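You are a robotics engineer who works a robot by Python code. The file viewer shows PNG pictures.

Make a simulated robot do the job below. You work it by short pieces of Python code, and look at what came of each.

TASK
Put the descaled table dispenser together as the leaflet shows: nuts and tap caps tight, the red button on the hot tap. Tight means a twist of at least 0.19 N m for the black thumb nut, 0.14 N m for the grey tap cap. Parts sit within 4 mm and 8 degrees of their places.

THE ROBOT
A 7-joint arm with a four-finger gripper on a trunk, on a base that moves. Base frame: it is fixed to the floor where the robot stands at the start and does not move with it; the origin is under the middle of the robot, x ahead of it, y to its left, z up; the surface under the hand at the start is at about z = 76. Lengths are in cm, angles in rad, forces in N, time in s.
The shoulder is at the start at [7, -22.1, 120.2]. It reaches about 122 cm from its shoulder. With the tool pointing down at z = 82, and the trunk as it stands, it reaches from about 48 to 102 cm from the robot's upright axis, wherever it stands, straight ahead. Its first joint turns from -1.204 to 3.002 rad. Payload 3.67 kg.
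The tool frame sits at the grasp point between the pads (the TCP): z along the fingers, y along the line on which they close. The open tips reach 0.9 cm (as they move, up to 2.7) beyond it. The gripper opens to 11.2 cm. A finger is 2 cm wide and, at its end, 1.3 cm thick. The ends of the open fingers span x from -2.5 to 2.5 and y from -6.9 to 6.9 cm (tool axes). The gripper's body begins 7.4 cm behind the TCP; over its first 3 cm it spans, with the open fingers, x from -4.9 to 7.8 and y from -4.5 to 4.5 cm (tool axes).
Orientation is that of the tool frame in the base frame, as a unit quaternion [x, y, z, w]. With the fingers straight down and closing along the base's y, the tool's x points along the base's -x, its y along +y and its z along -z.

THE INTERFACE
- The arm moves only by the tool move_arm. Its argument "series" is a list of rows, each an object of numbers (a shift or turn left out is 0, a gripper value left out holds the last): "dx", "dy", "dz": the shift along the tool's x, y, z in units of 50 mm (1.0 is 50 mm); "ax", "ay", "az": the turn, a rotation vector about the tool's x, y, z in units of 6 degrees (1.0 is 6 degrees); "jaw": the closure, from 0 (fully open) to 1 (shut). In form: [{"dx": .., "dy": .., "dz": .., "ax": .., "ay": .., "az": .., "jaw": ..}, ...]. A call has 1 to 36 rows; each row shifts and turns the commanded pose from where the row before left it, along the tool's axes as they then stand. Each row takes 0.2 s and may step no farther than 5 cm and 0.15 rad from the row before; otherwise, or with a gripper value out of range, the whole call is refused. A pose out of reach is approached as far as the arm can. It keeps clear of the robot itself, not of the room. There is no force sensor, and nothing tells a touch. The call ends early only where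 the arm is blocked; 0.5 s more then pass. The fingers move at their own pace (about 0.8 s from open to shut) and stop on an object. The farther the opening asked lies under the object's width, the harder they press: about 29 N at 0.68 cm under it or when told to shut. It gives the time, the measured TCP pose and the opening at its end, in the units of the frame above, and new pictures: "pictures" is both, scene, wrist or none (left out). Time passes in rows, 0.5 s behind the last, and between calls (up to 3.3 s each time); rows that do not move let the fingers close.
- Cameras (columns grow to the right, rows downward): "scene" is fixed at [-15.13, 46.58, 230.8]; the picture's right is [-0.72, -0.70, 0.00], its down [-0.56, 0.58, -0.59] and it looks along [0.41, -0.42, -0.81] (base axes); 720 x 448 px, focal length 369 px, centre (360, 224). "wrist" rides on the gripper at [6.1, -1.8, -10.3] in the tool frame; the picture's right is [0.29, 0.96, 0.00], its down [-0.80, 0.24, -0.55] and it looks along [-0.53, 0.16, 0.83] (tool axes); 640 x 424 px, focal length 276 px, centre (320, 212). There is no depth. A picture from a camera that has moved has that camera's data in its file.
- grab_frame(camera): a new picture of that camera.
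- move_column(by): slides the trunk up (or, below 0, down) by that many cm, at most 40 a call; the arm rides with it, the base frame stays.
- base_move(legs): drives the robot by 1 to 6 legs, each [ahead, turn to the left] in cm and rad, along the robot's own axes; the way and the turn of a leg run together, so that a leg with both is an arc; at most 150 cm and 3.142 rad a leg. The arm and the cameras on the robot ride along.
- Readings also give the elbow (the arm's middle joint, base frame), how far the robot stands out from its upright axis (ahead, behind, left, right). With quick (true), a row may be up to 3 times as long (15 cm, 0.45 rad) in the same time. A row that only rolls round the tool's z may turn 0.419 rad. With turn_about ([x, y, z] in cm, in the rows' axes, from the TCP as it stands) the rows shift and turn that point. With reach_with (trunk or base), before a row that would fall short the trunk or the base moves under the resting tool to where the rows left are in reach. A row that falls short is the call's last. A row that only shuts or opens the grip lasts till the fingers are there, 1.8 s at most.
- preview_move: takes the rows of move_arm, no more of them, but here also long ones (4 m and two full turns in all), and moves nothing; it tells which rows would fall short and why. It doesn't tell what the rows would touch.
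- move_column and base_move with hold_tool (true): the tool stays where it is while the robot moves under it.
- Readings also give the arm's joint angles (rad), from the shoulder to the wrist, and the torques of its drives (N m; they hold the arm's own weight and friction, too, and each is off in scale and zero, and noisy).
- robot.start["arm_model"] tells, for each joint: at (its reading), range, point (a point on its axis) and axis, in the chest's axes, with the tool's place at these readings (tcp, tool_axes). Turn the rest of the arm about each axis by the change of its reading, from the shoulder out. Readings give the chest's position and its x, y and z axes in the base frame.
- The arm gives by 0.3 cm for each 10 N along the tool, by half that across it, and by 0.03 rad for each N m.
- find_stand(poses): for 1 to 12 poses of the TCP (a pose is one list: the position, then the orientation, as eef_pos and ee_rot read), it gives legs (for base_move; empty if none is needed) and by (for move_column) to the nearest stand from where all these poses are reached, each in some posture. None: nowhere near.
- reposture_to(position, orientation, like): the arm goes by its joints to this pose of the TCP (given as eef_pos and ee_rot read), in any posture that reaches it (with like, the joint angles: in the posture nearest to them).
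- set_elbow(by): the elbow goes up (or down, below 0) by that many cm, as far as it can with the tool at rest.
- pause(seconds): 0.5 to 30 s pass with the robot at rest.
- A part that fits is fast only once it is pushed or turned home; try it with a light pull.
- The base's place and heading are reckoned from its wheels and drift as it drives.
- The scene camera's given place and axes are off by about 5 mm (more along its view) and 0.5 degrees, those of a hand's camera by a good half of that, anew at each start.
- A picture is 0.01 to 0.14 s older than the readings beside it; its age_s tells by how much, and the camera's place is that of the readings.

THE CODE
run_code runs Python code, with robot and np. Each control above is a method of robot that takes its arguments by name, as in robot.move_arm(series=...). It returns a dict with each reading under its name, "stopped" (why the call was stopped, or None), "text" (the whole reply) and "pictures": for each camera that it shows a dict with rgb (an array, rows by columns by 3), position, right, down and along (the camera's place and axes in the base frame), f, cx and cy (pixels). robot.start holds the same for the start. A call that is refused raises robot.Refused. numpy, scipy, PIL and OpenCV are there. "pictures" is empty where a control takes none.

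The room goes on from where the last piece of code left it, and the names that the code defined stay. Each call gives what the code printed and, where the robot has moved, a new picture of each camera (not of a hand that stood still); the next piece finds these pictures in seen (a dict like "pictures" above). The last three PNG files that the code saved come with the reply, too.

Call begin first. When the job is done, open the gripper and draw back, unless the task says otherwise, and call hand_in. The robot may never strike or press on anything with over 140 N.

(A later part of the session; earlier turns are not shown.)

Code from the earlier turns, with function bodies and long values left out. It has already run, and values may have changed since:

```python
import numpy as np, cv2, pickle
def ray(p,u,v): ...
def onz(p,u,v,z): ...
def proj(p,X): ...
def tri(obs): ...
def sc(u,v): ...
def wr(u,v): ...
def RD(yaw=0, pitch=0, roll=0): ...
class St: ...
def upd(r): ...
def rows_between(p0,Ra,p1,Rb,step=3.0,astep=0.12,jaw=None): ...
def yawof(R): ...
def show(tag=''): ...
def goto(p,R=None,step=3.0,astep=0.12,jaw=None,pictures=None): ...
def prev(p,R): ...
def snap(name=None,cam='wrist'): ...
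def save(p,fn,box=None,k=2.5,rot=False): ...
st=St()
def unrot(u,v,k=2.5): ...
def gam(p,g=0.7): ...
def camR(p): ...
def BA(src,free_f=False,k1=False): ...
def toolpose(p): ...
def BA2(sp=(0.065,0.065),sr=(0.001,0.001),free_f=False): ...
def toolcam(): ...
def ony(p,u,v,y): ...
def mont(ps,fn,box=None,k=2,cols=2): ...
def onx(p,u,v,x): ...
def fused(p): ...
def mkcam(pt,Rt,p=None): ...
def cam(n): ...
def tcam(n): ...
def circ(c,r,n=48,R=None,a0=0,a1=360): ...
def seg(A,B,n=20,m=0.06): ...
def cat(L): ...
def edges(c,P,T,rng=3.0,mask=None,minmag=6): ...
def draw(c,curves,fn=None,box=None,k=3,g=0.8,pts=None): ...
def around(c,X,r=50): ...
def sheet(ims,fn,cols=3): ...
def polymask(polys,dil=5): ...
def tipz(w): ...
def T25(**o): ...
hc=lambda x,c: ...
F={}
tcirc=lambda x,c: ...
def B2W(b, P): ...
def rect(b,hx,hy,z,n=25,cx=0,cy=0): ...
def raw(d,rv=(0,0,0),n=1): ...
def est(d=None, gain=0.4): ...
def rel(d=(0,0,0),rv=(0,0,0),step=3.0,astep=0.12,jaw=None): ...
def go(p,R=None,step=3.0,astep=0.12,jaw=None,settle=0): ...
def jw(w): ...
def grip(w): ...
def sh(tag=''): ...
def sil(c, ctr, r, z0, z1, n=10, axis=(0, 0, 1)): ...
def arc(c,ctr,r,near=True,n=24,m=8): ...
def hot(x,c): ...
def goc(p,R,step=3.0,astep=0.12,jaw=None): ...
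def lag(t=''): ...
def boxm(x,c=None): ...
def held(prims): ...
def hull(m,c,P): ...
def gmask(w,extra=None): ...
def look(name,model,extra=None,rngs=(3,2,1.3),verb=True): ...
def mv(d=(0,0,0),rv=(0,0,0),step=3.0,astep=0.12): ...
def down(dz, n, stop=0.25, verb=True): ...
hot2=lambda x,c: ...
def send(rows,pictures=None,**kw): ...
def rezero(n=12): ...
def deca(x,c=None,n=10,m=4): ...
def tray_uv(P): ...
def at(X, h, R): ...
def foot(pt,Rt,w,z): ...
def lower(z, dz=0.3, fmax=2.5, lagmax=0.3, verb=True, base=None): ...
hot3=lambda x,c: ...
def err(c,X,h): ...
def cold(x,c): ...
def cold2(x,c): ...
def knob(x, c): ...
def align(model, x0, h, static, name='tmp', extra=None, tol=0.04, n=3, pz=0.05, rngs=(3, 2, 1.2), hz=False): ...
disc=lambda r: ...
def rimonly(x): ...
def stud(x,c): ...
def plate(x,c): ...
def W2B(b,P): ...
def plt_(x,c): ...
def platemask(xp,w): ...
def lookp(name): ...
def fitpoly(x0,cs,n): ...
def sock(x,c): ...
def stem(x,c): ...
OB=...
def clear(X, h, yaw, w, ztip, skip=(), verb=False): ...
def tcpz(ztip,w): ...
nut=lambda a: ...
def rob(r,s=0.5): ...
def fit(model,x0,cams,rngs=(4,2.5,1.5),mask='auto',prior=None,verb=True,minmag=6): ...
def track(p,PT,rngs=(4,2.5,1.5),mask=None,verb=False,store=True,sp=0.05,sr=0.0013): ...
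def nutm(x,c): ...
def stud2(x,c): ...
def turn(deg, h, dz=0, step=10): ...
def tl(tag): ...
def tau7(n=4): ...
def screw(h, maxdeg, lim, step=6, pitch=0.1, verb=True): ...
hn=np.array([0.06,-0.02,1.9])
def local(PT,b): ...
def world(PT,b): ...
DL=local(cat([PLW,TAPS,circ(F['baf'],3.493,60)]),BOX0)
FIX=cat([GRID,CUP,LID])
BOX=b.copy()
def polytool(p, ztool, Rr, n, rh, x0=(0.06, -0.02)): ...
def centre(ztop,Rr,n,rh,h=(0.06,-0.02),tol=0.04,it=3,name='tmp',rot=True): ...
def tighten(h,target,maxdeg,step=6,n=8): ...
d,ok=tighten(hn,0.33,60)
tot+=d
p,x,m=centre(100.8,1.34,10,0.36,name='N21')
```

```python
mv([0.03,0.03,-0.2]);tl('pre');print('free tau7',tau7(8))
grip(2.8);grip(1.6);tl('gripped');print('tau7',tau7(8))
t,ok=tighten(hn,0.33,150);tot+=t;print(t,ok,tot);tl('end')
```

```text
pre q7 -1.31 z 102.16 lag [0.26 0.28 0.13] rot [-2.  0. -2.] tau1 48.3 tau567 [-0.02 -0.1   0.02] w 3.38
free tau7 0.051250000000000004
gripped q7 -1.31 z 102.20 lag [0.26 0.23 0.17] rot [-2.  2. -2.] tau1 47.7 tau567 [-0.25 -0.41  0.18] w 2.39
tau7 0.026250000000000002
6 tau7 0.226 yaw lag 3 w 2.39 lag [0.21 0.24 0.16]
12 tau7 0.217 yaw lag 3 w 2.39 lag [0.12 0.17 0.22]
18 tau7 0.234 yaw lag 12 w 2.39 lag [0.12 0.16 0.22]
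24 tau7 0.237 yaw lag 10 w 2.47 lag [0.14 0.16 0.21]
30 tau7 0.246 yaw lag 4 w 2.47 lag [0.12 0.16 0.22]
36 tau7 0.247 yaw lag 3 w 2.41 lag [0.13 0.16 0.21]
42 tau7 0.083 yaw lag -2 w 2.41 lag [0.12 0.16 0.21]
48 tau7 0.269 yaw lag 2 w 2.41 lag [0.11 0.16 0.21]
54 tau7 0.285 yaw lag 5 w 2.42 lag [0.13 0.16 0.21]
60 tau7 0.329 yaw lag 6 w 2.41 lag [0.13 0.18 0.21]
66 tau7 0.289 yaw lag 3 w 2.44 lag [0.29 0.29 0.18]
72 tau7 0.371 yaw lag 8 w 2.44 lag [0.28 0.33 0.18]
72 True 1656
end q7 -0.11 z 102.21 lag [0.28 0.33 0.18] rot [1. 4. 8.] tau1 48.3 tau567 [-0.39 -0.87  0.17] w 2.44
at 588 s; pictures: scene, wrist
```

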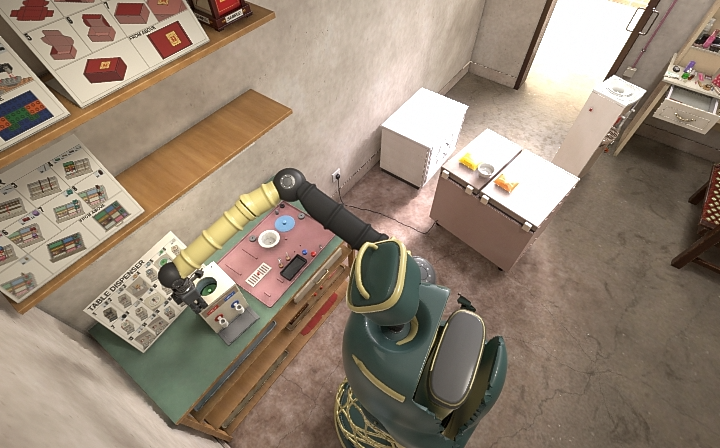

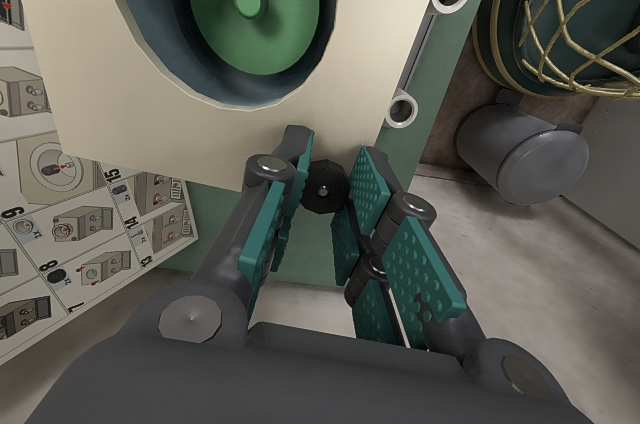

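```python
print('tau7',tau7(24))
c=look('N22',FIX)
b=fit(lambda x,c: world(DL,x),BOX,[c],rngs=(6,4,2,1.2));print(BOX,b)
draw(c,[world(DL,b)],'a.png',box=(0,0,640,424),k=1.6)
```

```text
tau7 0.105
numpy/_core/fromnumeric.py:3860: RuntimeWarning: Mean of empty slice.
  return _methods._mean(a, axis=axis, dtype=dtype,
numpy/_core/_methods.py:144: RuntimeWarning: invalid value encountered in scalar divide
  ret = ret.dtype.type(ret / rcount)
track d [0. 0. 0.] [0. 0. 0.] n 0 med nan
 actual-cmd [0.291 0.341 0.233] [2.035 8.025 3.45 ]
fit [74.436 42.433  0.04 ] n 148 med 0.19 inl 0.94
[74.372 42.218  0.067] [74.436 42.433  0.04 ]
at 595 s; pictures: scene, wrist, a.png
```

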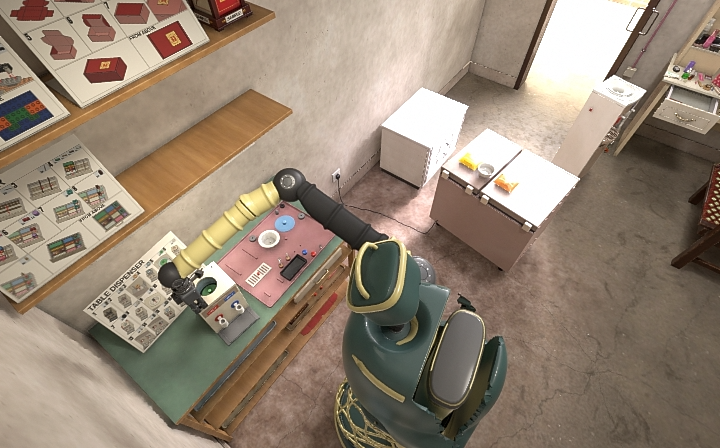

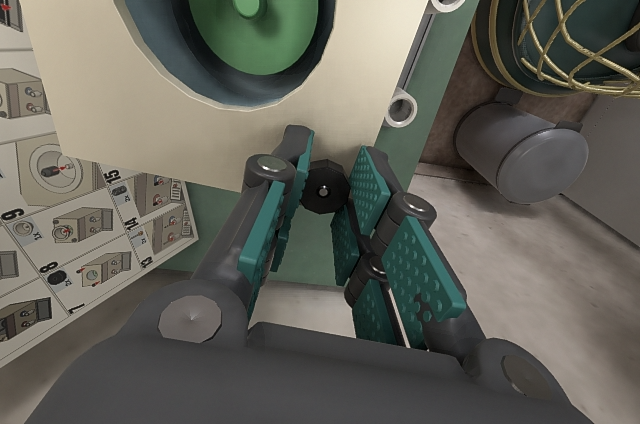

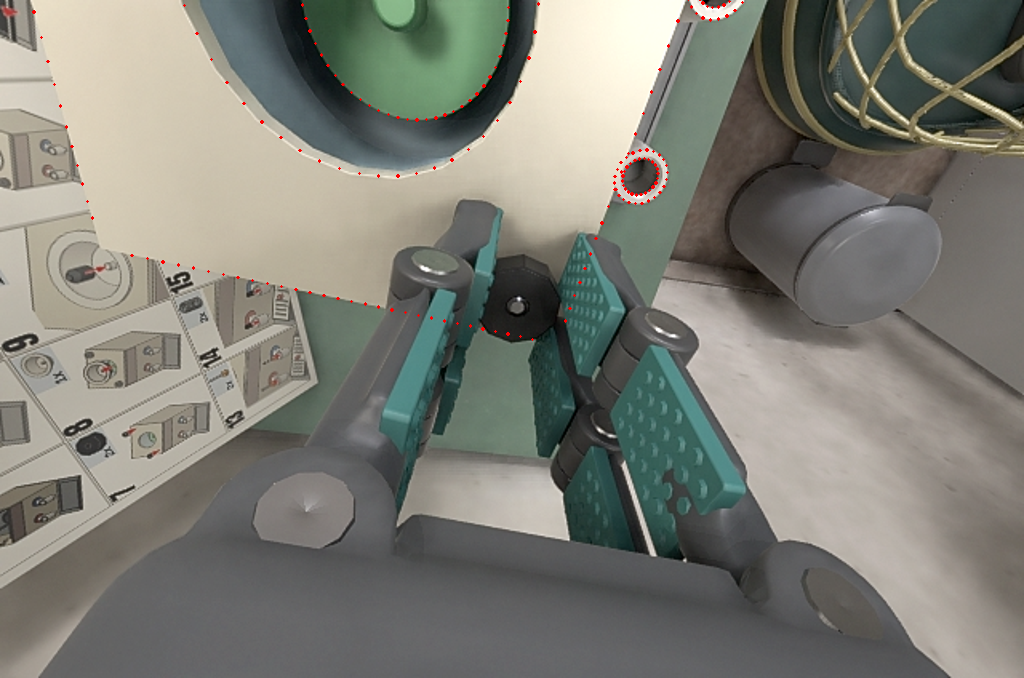

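```python
def probe(name='tmp',zt=100.8,Rr=1.34,n=10):
    p=snap(name);z=fused(p)[0][2]-zt
    x,da,sc_,m=polytool(p,z,Rr,n,0.36)
    p.pop('fit',None);c=cam(p)
    b=fit(lambda x,c: world(DL,x),BOXn,[c],rngs=(6,4,2,1.2),verb=False)
    print('   vertex off %.1f'%da,'xy',x[:2],'score %.2f'%sc_,'box',b,'inl %.2f'%st.inl);return b
BOXn=b.copy();probe()
for i in range(4):
    turn(6,hn,step=6);v=[st.tau[6]]
    for k in range(7): send([dict()]);v.append(st.tau[6])
    tot+=6;print(tot,np.round(v,2),'mean %.3f'%np.mean(v),'w',st.w,'lag',st.p-st.cp,'ylag %.0f'%((st.R*st.cR.inv()).as_rotvec()[2]*1000))
    BOXn=probe()
```

```text
vertex off 8.7 xy [ 0.093 -0.011] score 0.25 box [74.436 42.433  0.041] inl 0.93
1662 [ 0.21  0.23  0.18  0.18  0.08  0.04  0.19 -0.02] mean 0.136 w 2.41 lag [0.283 0.292 0.16 ] ylag -0
   vertex off 2.8 xy [ 0.085 -0.048] score 0.31 box [74.425 42.382  0.04 ] inl 0.97
1668 [0.37 0.38 0.36 0.22 0.32 0.24 0.08 0.17] mean 0.268 w 2.41 lag [0.267 0.291 0.16 ] ylag 5
   vertex off -5.9 xy [ 0.044 -0.042] score 0.42 box [74.412 42.43   0.039] inl 0.97
1674 [0.44 0.67 0.56 0.51 0.37 0.26 0.4  0.41] mean 0.453 w 2.42 lag [0.27  0.281 0.16 ] ylag 9
   vertex off -12.0 xy [ 0.076 -0.058] score 0.53 box [74.404 42.416  0.04 ] inl 0.84
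1680 [ 0.21  0.22  0.27 -0.03  0.05 -0.09  0.05  0.05] mean 0.091 w 2.43 lag [0.254 0.291 0.16 ] ylag 1
   vertex off -14.9 xy [ 0.032 -0.033] score 0.41 box [74.408 42.465  0.041] inl 0.93
at 605 s; pictures: scene, wrist
```

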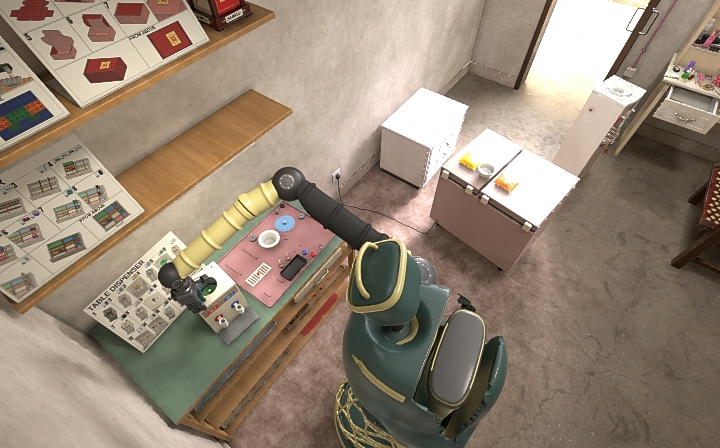

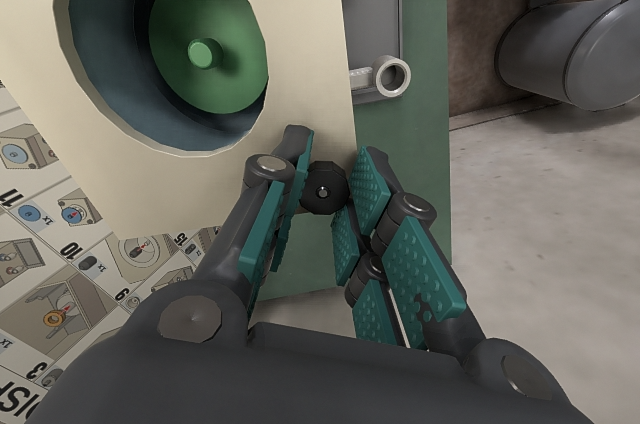

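```python
mv([0,0,0.05]);grip(3.6);tl('rel')
mv([0,0,3]);
goc(np.array([70,44,110.]),RD(8));tl('up')
c=look('N23',FIX)
b=fit(lambda x,c: world(DL,x),BOXn,[c],rngs=(6,4,2,1.2));print(b)
draw(c,[world(DL,b),FIX],'a.png',box=(0,0,640,424),k=1.6)
```

```text
rel q7 0.30 z 102.37 lag [0.37 0.32 0.29] rot [-1.  2. -1.] tau1 47.4 tau567 [ 0.04 -0.2   0.05] w 3.57
up q7 1.18 z 110.20 lag [0.26 0.22 0.2 ] rot [-0.  2.  2.] tau1 46.9 tau567 [-0.12 -0.1  -0.03] w 3.52
track d [ 0.023 -0.007 -0.019] [ 0.612 -0.204 -0.467] n 139 med 0.09
 actual-cmd [0.295 0.17  0.2  ] [0.341 1.79  0.576]
fit [74.387 42.385  0.039] n 184 med 0.14 inl 0.97
[74.387 42.385  0.039]
at 609 s; pictures: scene, wrist, a.png
```

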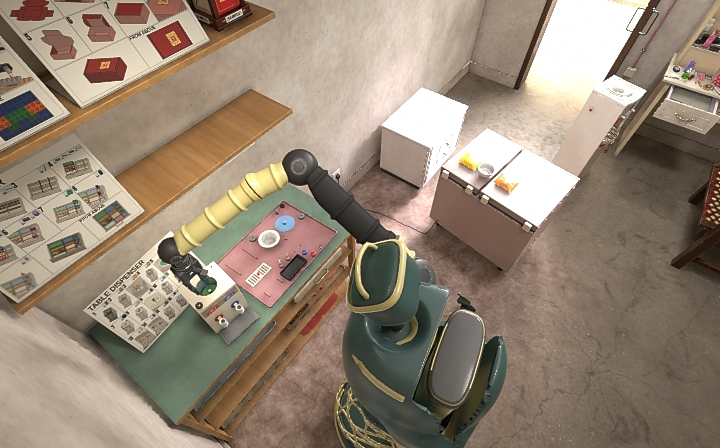

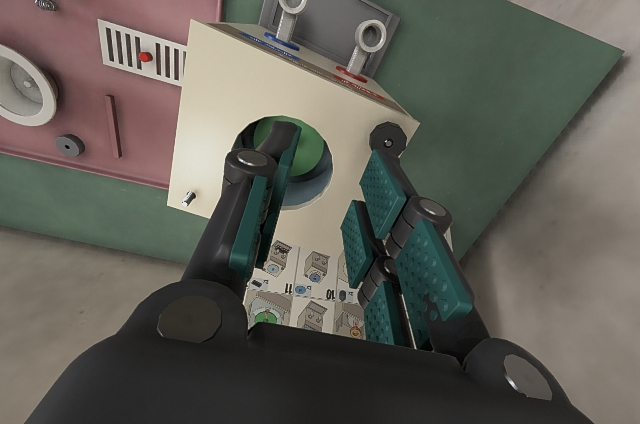

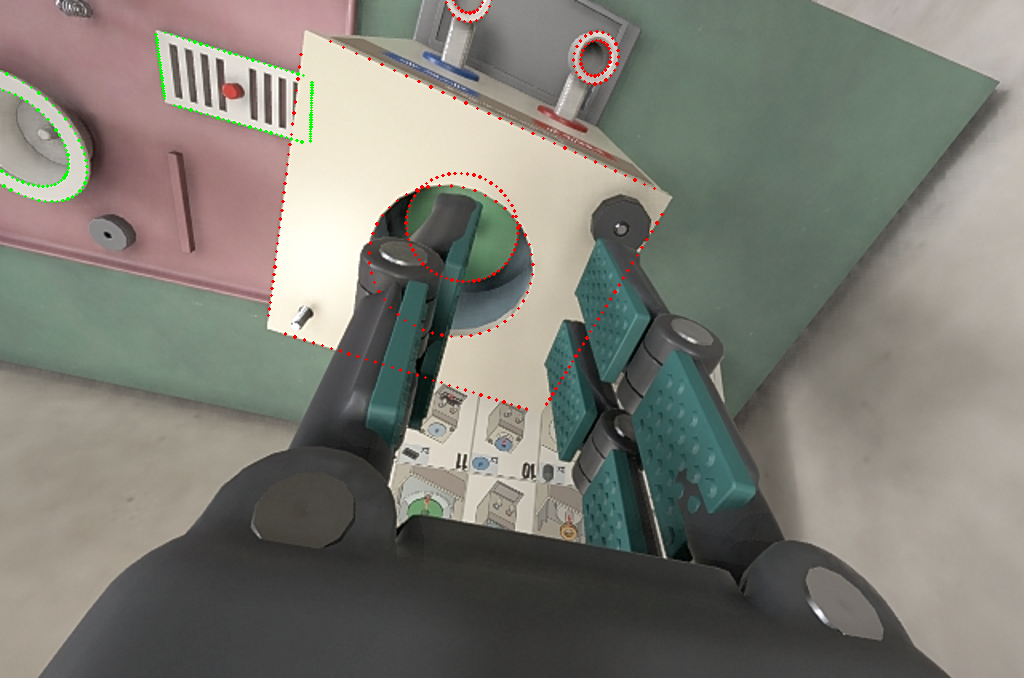

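```python
BOX=b.copy();OB.pop('nutA',None)
NB=np.array([101.45,-12.59,78.05]);print(tray_uv(NB))
for hx in(-1.8,-2.0,-2.2):
    for hy in (0,0.08,-0.08):
        print(hx,hy,[(y,clear(NB,(hx,hy),y,2.95,77.55,skip=('nutB',))) for y in(9.5,0,-5,-10,-15,-20)])
print(prev(np.array([99.5,-12.4,80.]),RD(-5)))
print(st.r['text'][:1500])
```

```text
[ 16.194 -21.664]
-1.8 0 [(9.5, (-0.06, 'rim')), (0, (-0.14, 'rim')), (-5, (-0.15, 'rim')), (-10, (-0.14, 'rim')), (-15, (-0.26, 'rim')), (-20, (-0.45, 'rim'))]
-1.8 0.08 [(9.5, (-0.14, 'rim')), (0, (-0.22, 'rim')), (-5, (-0.23, 'rim')), (-10, (-0.21, 'rim')), (-15, (-0.22, 'rim')), (-20, (-0.41, 'rim'))]
-1.8 -0.08 [(9.5, (0.02, 'rim')), (0, (-0.06, 'rim')), (-5, (-0.07, 'rim')), (-10, (-0.08, 'rim')), (-15, (-0.29, 'rim')), (-20, (-0.48, 'rim'))]
-2.0 0 [(9.5, (-0.06, 'rim')), (0, (-0.11, 'rim')), (-5, (-0.1, 'rim')), (-10, (-0.07, 'rim')), (-15, (-0.08, 'rim')), (-20, (-0.27, 'rim'))]
-2.0 0.08 [(9.5, (-0.14, 'rim')), (0, (-0.18, 'rim')), (-5, (-0.18, 'rim')), (-10, (-0.14, 'rim')), (-15, (-0.09, 'rim')), (-20, (-0.23, 'rim'))]
-2.0 -0.08 [(9.5, (0.02, 'rim')), (0, (-0.03, 'rim')), (-5, (-0.02, 'rim')), (-10, (0.01, 'rim')), (-15, (-0.11, 'rim')), (-20, (-0.31, 'rim'))]
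-2.2 0 [(9.5, (-0.06, 'rim')), (0, (-0.07, 'rim')), (-5, (-0.05, 'rim')), (-10, (-0.0, 'rim')), (-15, (0.07, 'rim')), (-20, (-0.1, 'rim'))]
-2.2 0.08 [(9.5, (-0.14, 'rim')), (0, (-0.15, 'rim')), (-5, (-0.13, 'rim')), (-10, (-0.08, 'rim')), (-15, (-0.01, 'rim')), (-20, (-0.06, 'rim'))]
-2.2 -0.08 [(9.5, (0.02, 'rim')), (0, (0.01, 'rim')), (-5, (0.03, 'rim')), (-10, (0.07, 'rim')), (-15, (0.07, 'rim')), (-20, (-0.14, 'rim'))]
every row is in reach
time: 609.4
eef_pos: [70.26, 44.22, 110.2]
ee_rot: [-0.071, 0.998, 0.0, -0.001]
gripper_width: 3.52
joint angles: [2.18, 0.19, 0.934, 1.511, -0.888, -1.194, 1.176]
joint torques: [46.85, 2.3, 13.27, -11.11, -0.12, -0.1, -0.03]
elbow: [56.08, 1.09, 147.98]
joints allow a turn about the tool's z of: [2.269, -4.363]
trunk travel left (down, up): [-65.0, 19.0]
robot x, y, heading: [-1.02, 11.78, 0.33]
stands out: [84.3, 28.0, 30.0, 38.2]
chest position: [-0.93, 12.0, 120.15]
chest axes: [[0.9461, 0.3238, -0.0006], [-0.3238, 0.9461, 0.0002], [0.0007, 0.0, 1.0]]
at 609 s; pictures: scene, wrist
```

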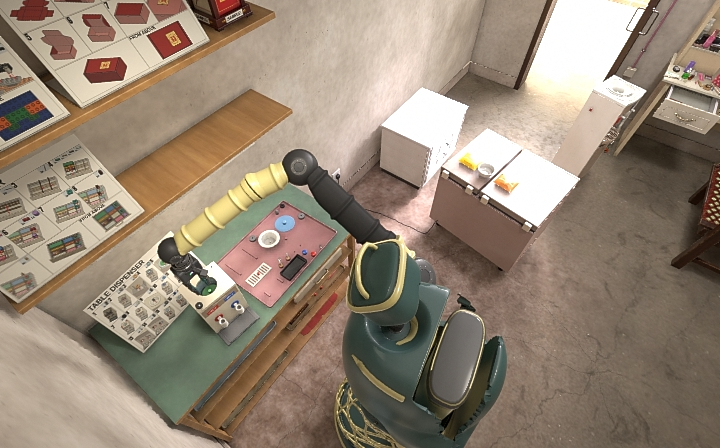

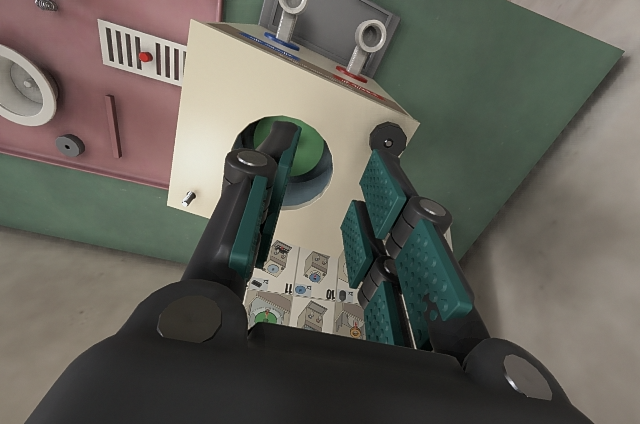

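```python
goc(np.array([76,10,108.]),RD(0));grip(7)
goc(np.array([88,-6,92.]),RD(-8))
goc(np.array([102.5,-12.6,84.]),RD(-8));tl('over')
p=snap('N24');save(gam(p),'a.png',box=(160,60,480,300),k=3)
goc(np.array([101,-10.5,84.]),RD(70));tl('over')
p=snap('N25');save(gam(p),'b.png',box=(160,60,480,300),k=3)
```

```text
over q7 0.51 z 84.31 lag [0.27 0.4  0.31] rot [-4.  2.  2.] tau1 46.8 tau567 [ 0.06 -0.07  0.06] w 7.06
over q7 -0.75 z 84.24 lag [0.32 0.16 0.24] rot [-2.  6. -2.] tau1 47.3 tau567 [ 0.05 -0.01  0.02] w 7.06
at 620 s; pictures: scene, wrist, a.png, b.png
```

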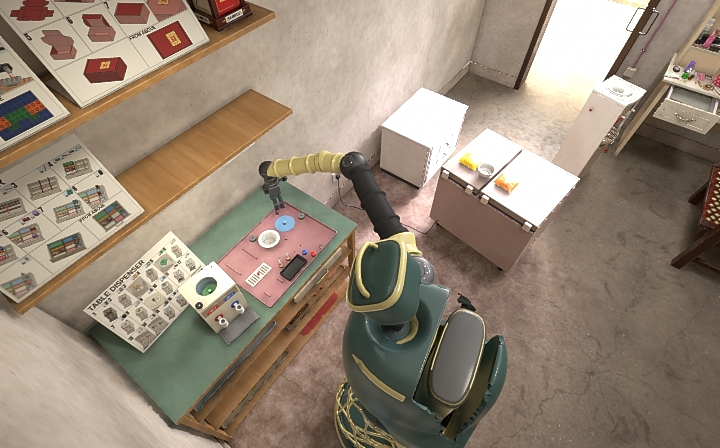

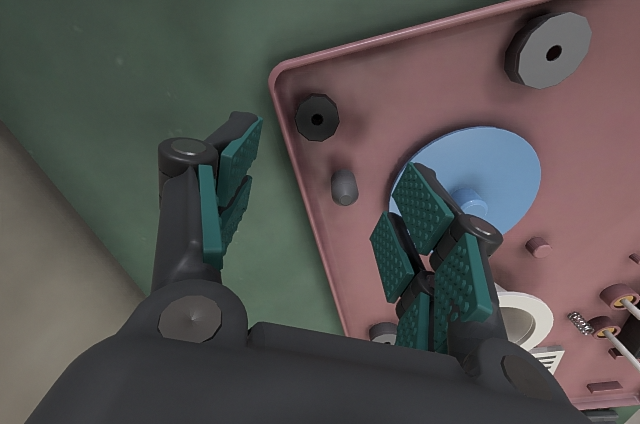

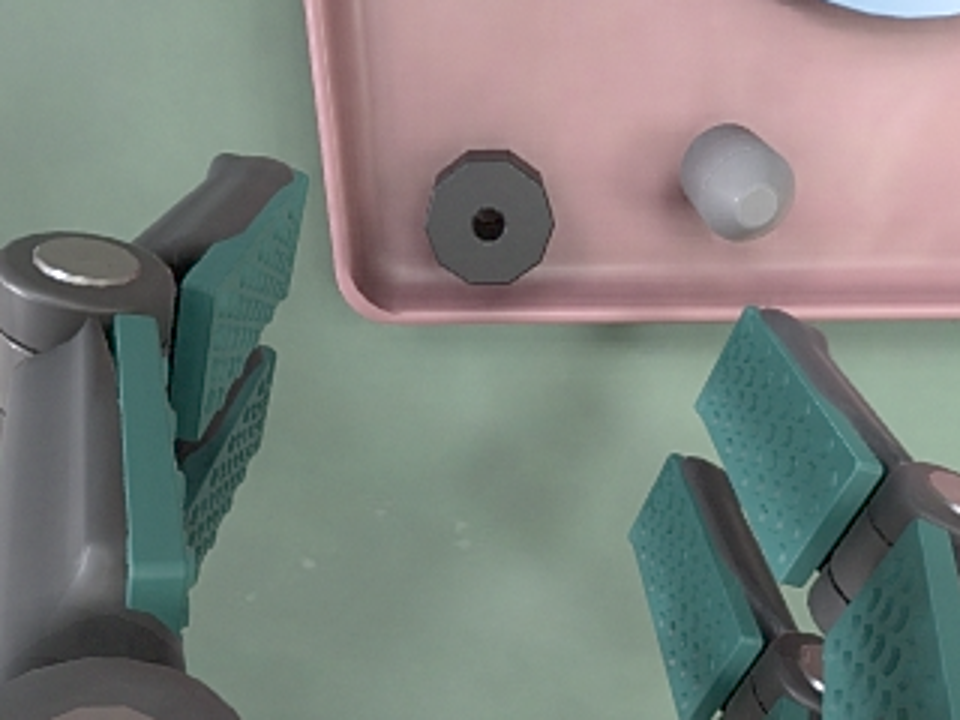

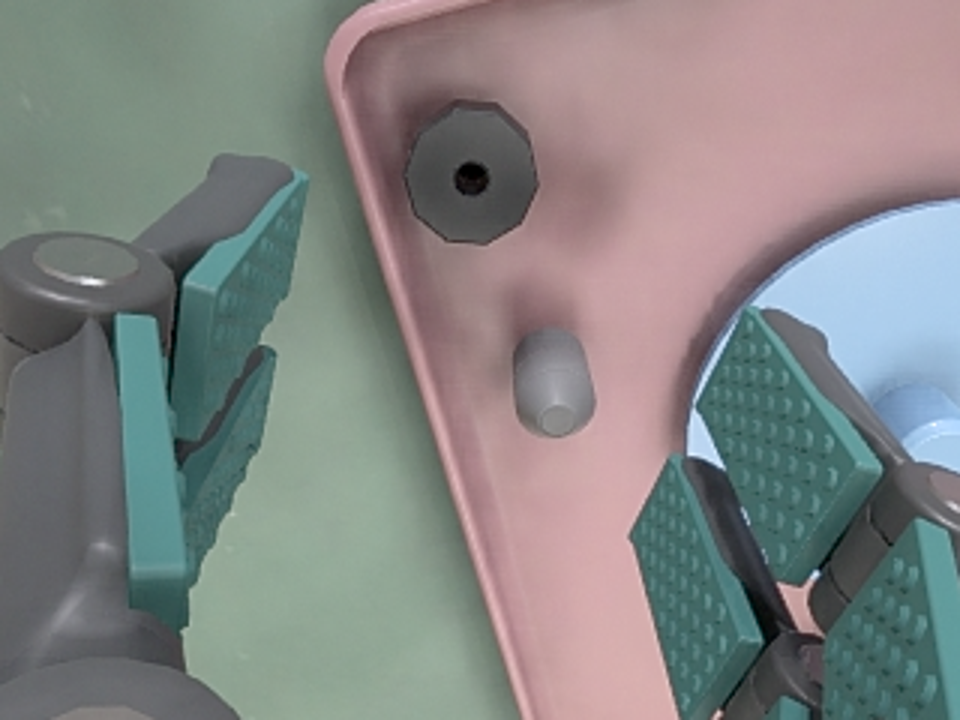

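```python
cs=[cam('N24'),cam('N25')]
xb=fitpoly([101.45,-12.59,78.05,1.35],cs,10)
R=RD(-8);hB=np.array([-2.05,-0.03,0]);W=2.85
goc(np.array([100,-12.3,84.]),R);grip(W);print(st.w)
P=at([xb[0],xb[1],0],hB,R);P[2]=tcpz(78.7,W)
off=st.p-st.cp;print(off)
goc(P-off,R);tl('pre')
def ctr(ztop,Rr,n,h,tol=0.03,it=3,name='tmp',rh=0.34):
    for i in range(it+1):
        p=snap(name);zt=fused(p)[0][2]-ztop
        x,da,sc_,m=polytool(p,zt,Rr,n,rh,x0=(h[0],h[1]))
        e=st.cR.apply([x[0]-h[0],x[1]-h[1],0]);print('  in tool',x[:3],'zt %.2f'%zt,'vertex off %.1f'%da,'score %.2f'%sc_,'tilt',fused(p)[1].apply([0,0,1])[:2])
        if np.abs(e).max()<tol or i==it: break
        mv([e[0]*0.85,e[1]*0.85,0])
    return p,x,m
p=snap('N26');c=cam(p)
draw(c,[nut(xb[4])(xb,c),foot(c['pt'],c['Rt'],st.w,78.0),rect(F['tray'],17.85,24.5,78.0,200)],'a.png',box=(200,100,440,340),k=4)
```

```text
poly (np.float64(0.44889643775066873), array([101.47 , -12.537,  77.961,   1.336,   0.468])) vertex at 26.82607694842413
2.86
[0.27 0.23 0.27]
pre q7 0.59 z 81.31 lag [0.23 0.2  0.31] rot [-2. -4. -0.] tau1 45.6 tau567 [ 0.1  -0.16  0.01] w 2.86
at 624 s; pictures: scene, wrist, a.png
```

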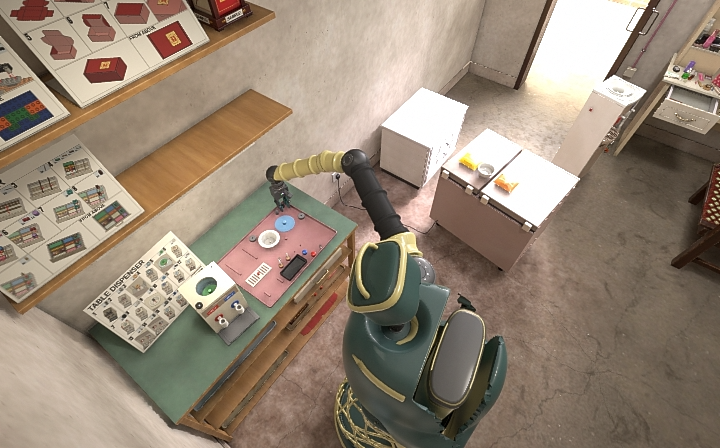

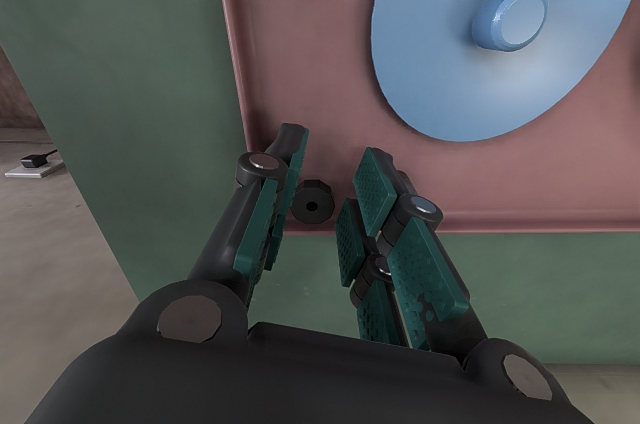

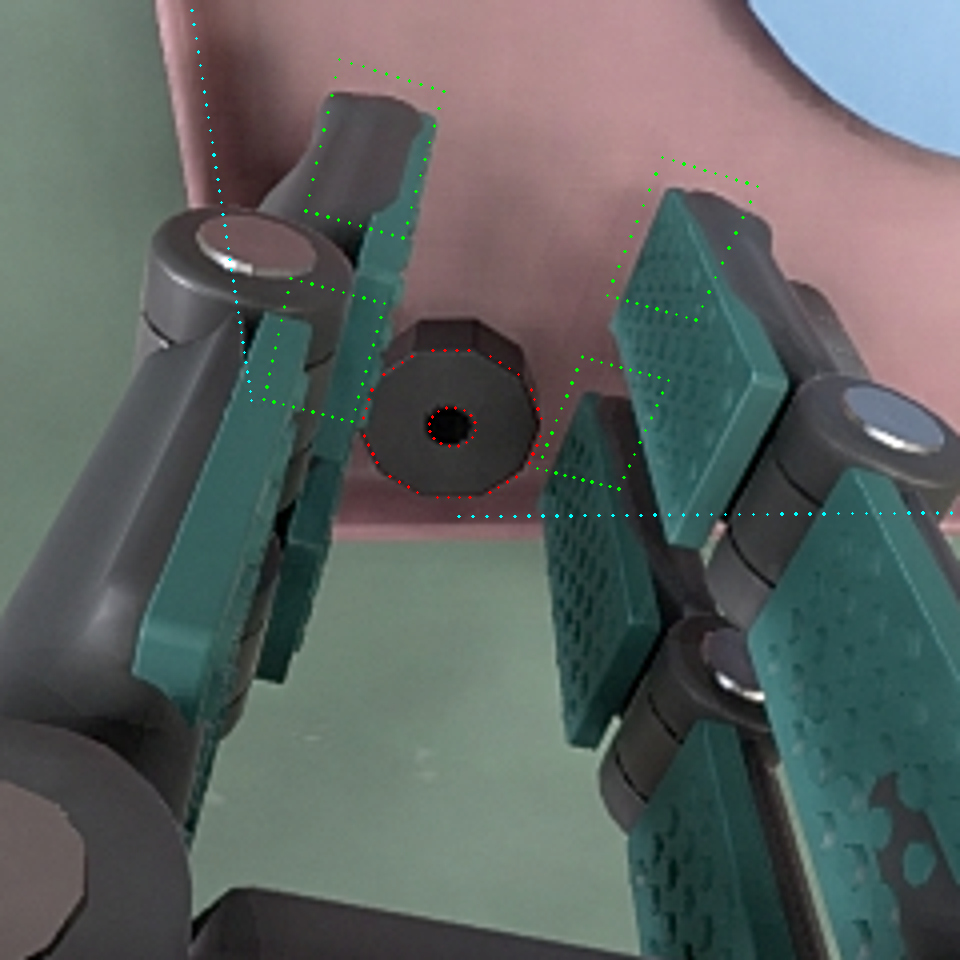

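```python
p,x,m=ctr(78.0,1.34,10,(-2.0,-0.03))
zt=tcpz(77.45,W)-(st.p-st.cp)[2];print(zt)
def lower(z,dz=0.3,fmax=2.5,lagmax=0.2,verb=True,base=None):
    # lower to commanded height z in steps; stop on a drop of the shoulder torque or growing lag (relative to the lag at the start)
    T=[] if base is None else [base];out=[];l0=(st.p-st.cp)[2]
    while st.cp[2]>z+1e-6:
        mv([0,0,-min(dz,st.cp[2]-z)]);l=st.p-st.cp
        f=(np.median(T)-st.tau[0]) if T else 0
        out.append('%.2f/%.2f/%.1f'%(st.p[2],l[2],f))
        if f>fmax or l[2]-l0>lagmax:
            st.base=np.median(T) if T else st.tau[0]
            if verb: print('CONTACT',' '.join(out),'lag',l)
            return True
        if f<1.0: T.append(st.tau[0])
    if T: st.base=np.median(T)
    if verb: print('free',' '.join(out),'lag',st.p-st.cp)
    return False
lower(zt,dz=0.15)
p=snap('N27');save(gam(p),'a.png',box=(200,100,440,340),k=4)
p,x,m=ctr(78.0,1.34,10,(-2.0,-0.03),it=0)
```

```text
in tool [-2.057 -0.043  1.34 ] zt 3.31 vertex off -17.5 score 0.20 tilt [ 0.004 -0.002]
  in tool [-2.046  0.027  1.354] zt 3.26 vertex off -17.5 score 0.16 tilt [ 0.003 -0.001]
  in tool [-2.007 -0.097  1.353] zt 3.28 vertex off -17.3 score 0.17 tilt [ 0.004 -0.001]
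  in tool [-1.974  0.042  1.35 ] zt 3.24 vertex off 17.6 score 0.21 tilt [ 0.004 -0.001]
79.79989035034987
free 80.95/0.10/0.0 80.87/0.17/-0.5 80.68/0.13/-0.1 80.50/0.10/0.4 80.47/0.22/0.3 80.26/0.16/-0.4 80.17/0.22/-0.2 80.00/0.20/-0.2 80.02/0.22/-1.0 lag [0.227 0.124 0.22 ]
  in tool [-1.949 -0.012  1.334] zt 2.04 vertex off 17.3 score 0.16 tilt [ 0.005 -0.   ]
at 630 s; pictures: scene, wrist, a.png
```

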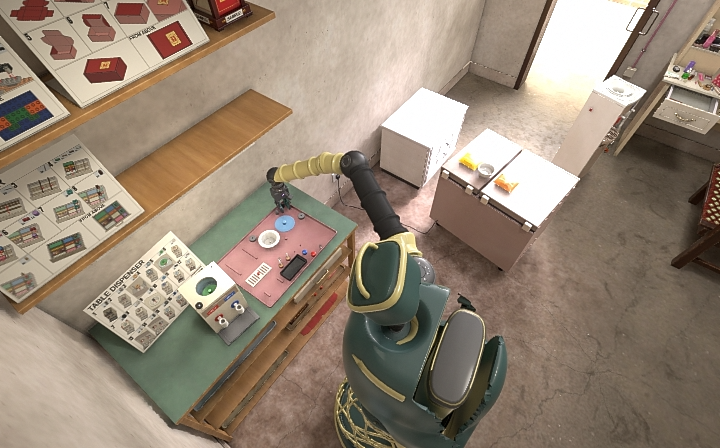

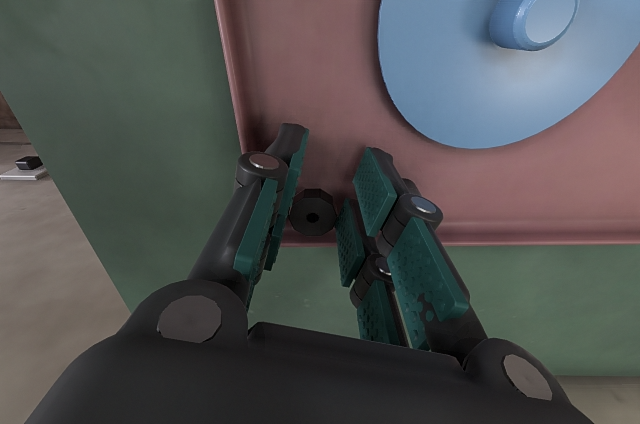

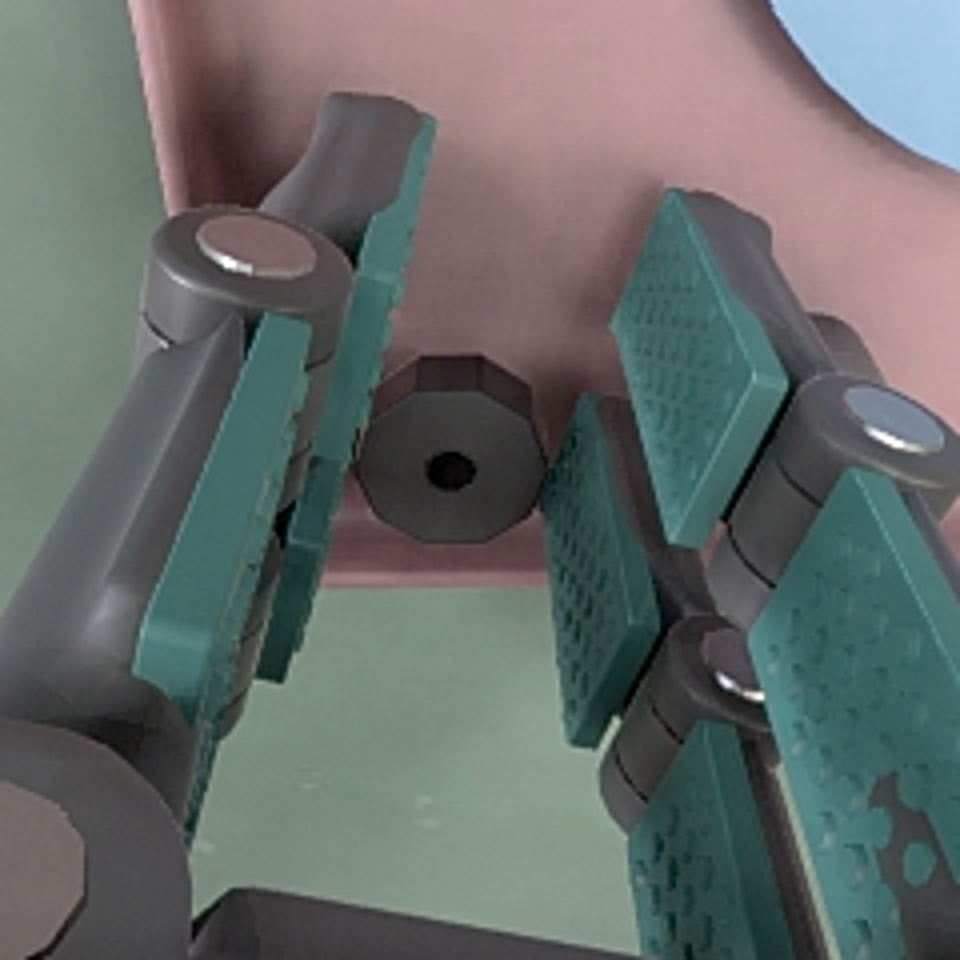

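```python
lower(st.cp[2]-0.15,dz=0.15,base=st.base)
zg=st.p[2];grip(2.5);print(st.w);grip(2.1);tl('g')
mv([0,0,0.6]);tl('lift');mv([-0.2,0.1,1.6]);mv([0,0,2.0]);tl('lift')
p=snap('N28');save(gam(p),'a.png',box=(200,100,440,340),k=4)
x,da,sc_,m=polytool(p,zg-78.0,1.34,10,0.34,x0=(-1.95,0));print(x,da,sc_,zg)
```

```text
free 79.82/0.17/-0.4 lag [0.397 0.154 0.17 ]
2.54
g q7 0.58 z 79.99 lag [0.27 0.15 0.34] rot [-0. -4. -0.] tau1 45.7 tau567 [ 0.01 -0.15 -0.06] w 2.54
lift q7 0.58 z 80.41 lag [0.19 0.11 0.16] rot [-0. -4. -0.] tau1 44.7 tau567 [ 0.1  -0.21  0.09] w 2.54
lift q7 0.59 z 84.01 lag [0.31 0.22 0.16] rot [-0. -4. -0.] tau1 45.8 tau567 [ 0.05 -0.24 -0.11] w 2.54
[-1.89  -0.051  1.339  0.004] -17.77370877751457 0.19006983768375812 79.82
at 634 s; pictures: scene, wrist, a.png
```

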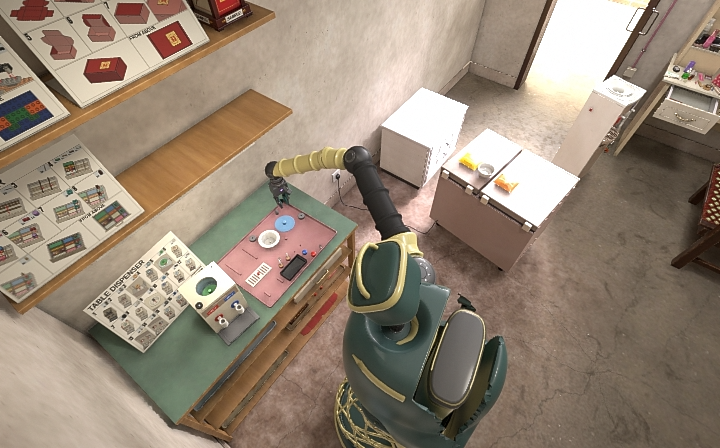

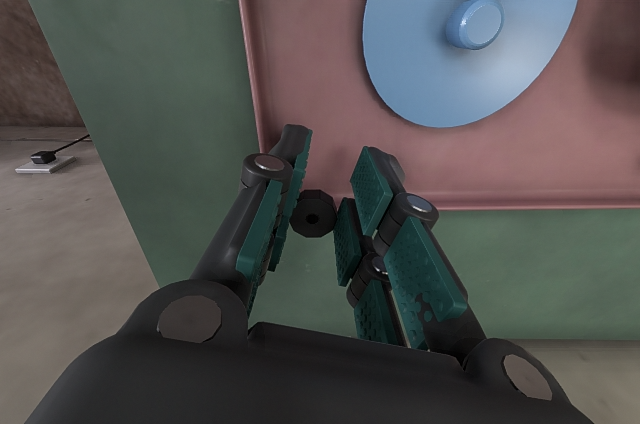

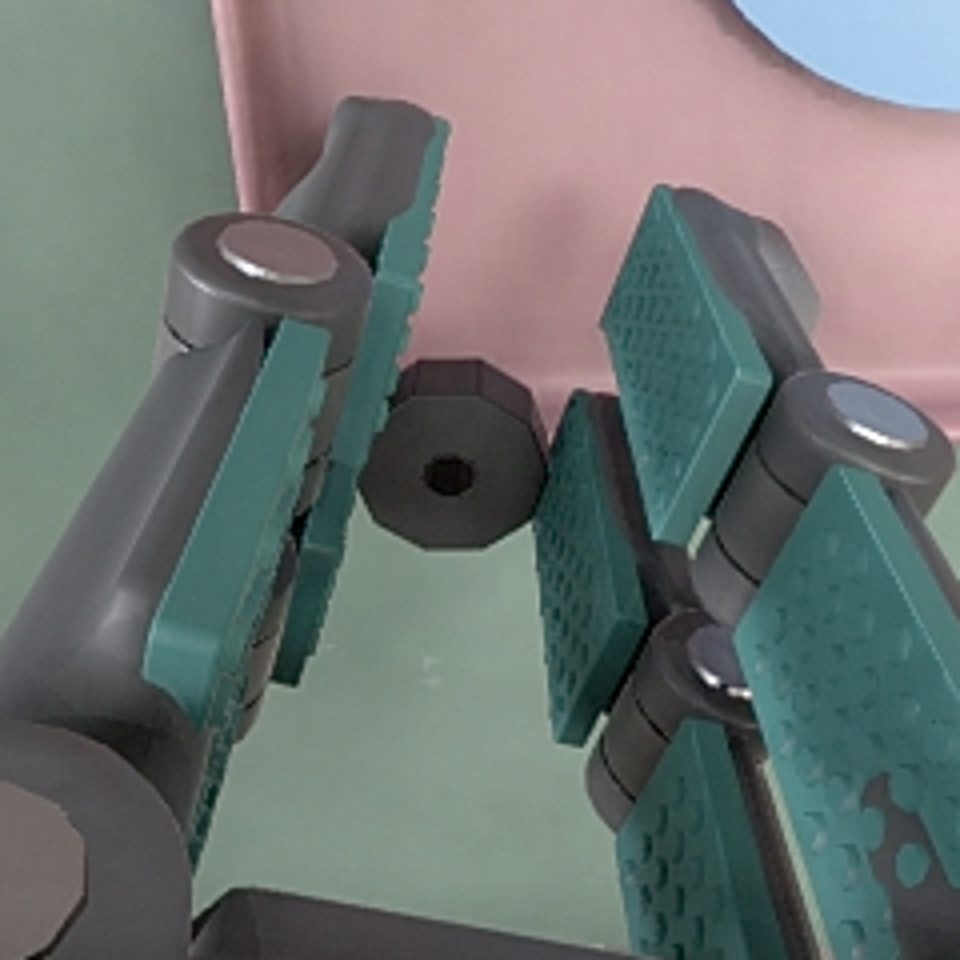

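```python
goc(np.array([97,-12,86.]),R);goc(np.array([76.3,-11,85.]),R);goc(np.array([76.3,-11,80.6]),R);tl('x')
lower(79.3,dz=0.15)
p=snap('N29');save(gam(p),'a.png',box=(200,100,440,340),k=4)
```

```text
x q7 1.08 z 81.02 lag [0.27 0.24 0.42] rot [-2.  6.  2.] tau1 31.1 tau567 [-0.05 -0.08  0.06] w 2.54
CONTACT 80.73/0.28/0.0 80.59/0.29/-0.6 80.25/0.10/-0.3 80.20/0.20/0.5 80.07/0.22/-0.4 79.97/0.27/1.0 79.77/0.22/-0.5 79.75/0.35/1.7 79.75/0.45/4.4 lag [0.26 0.16 0.45]
at 641 s; pictures: scene, wrist, a.png
```

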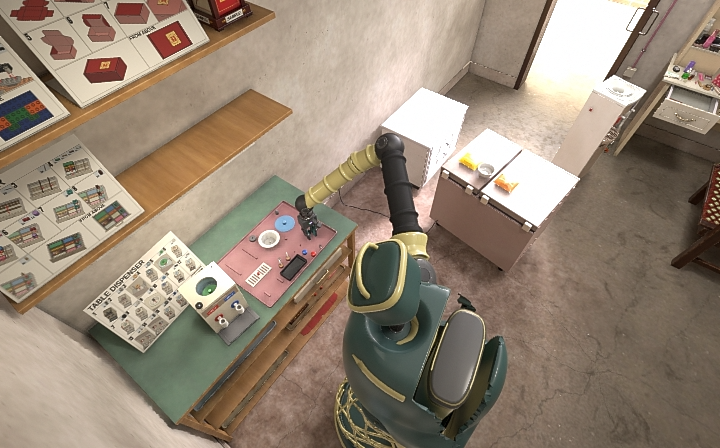

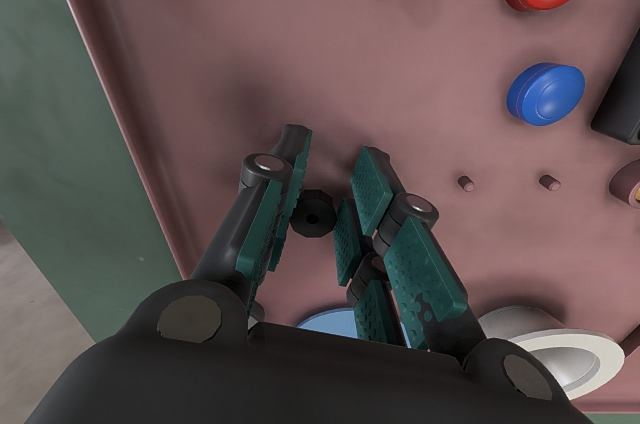

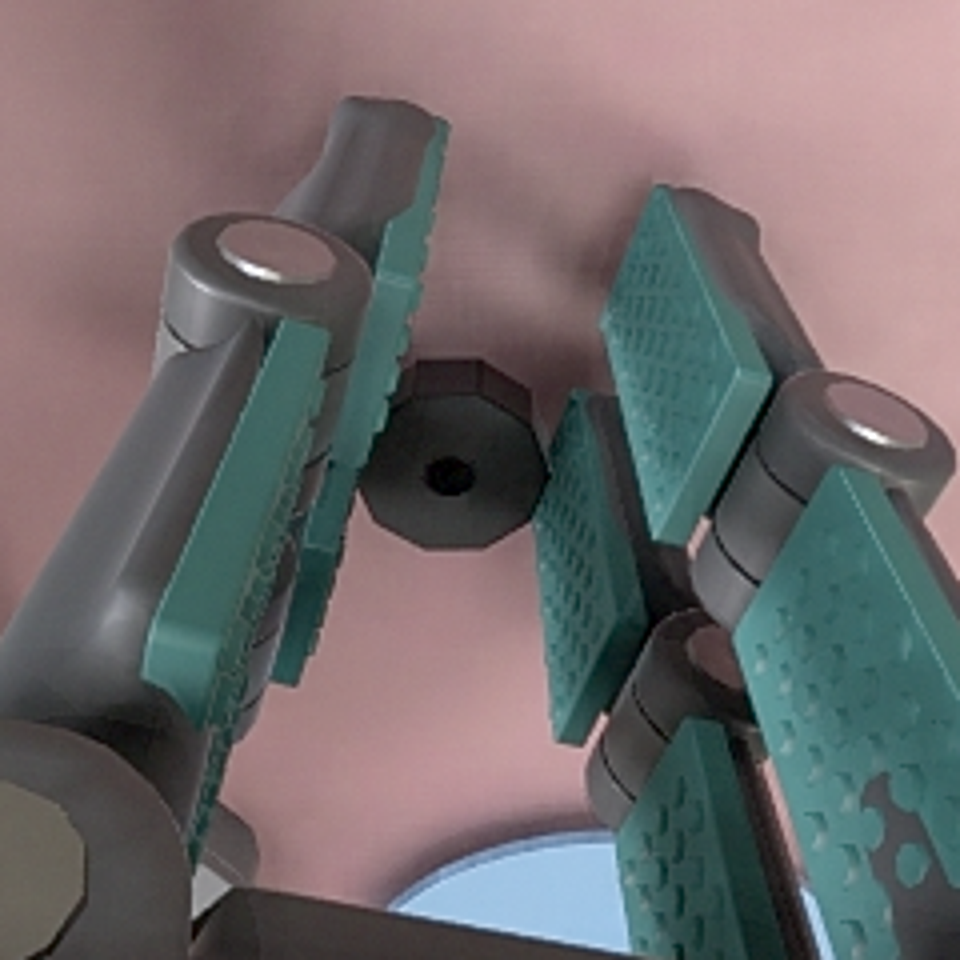

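```python
mv([0,0,0.15]);grip(3.5);mv([0,0,1.4])
mv(st.cR.apply([-1.95,0,0]));turn(-18,np.array([0.06,-0.02,0]),step=10)
p,x,m=centre(77.98,1.34,10,0.34,name='N30')
mv([0,0,79.55-st.p[2]]);tl('low')
p,x,m=centre(77.98,1.34,10,0.34,name='N30',tol=0.07)
zg=st.p[2];grip(2.8);grip(1.6);tl('g')
mv([0,0,1]);mv([0,0,4]);tl('up')
p=snap('N31');x,da,sc_,m=polytool(p,zg-77.98,1.34,10,0.34);print(x,da,sc_,zg)
draw(tcam(p),[m(x)],'a.png',box=(200,100,440,340),k=4)
```

```text
knob in tool [ 0.077 -0.084  1.339] zt 3.21 vertex off 1.1 score 0.25
  knob in tool [ 0.111 -0.015  1.333] zt 3.14 vertex off 0.8 score 0.17
  knob in tool [ 0.102 -0.021  1.334] zt 3.15 vertex off 0.1 score 0.18
  knob in tool [-0.03   0.014  1.336] zt 3.18 vertex off -0.3 score 0.20
low q7 0.73 z 79.49 lag [0.25 0.23 0.23] rot [-0.  2. -0.] tau1 34.0 tau567 [-0.13 -0.13  0.06] w 3.53
  knob in tool [0.05  0.016 1.325] zt 1.50 vertex off -0.3 score 0.26
g q7 0.73 z 79.52 lag [0.22 0.25 0.26] rot [-0.  2. -0.] tau1 33.0 tau567 [ 0.02 -0.18 -0.05] w 2.36
up q7 0.71 z 84.53 lag [0.21 0.31 0.27] rot [-0.  4.  2.] tau1 32.9 tau567 [ 0.13 -0.2   0.06] w 2.36
[ 0.024 -0.033  1.321  0.316] 0.07958178156155782 0.2098069260523259 79.49
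at 649 s; pictures: scene, wrist, a.png
```

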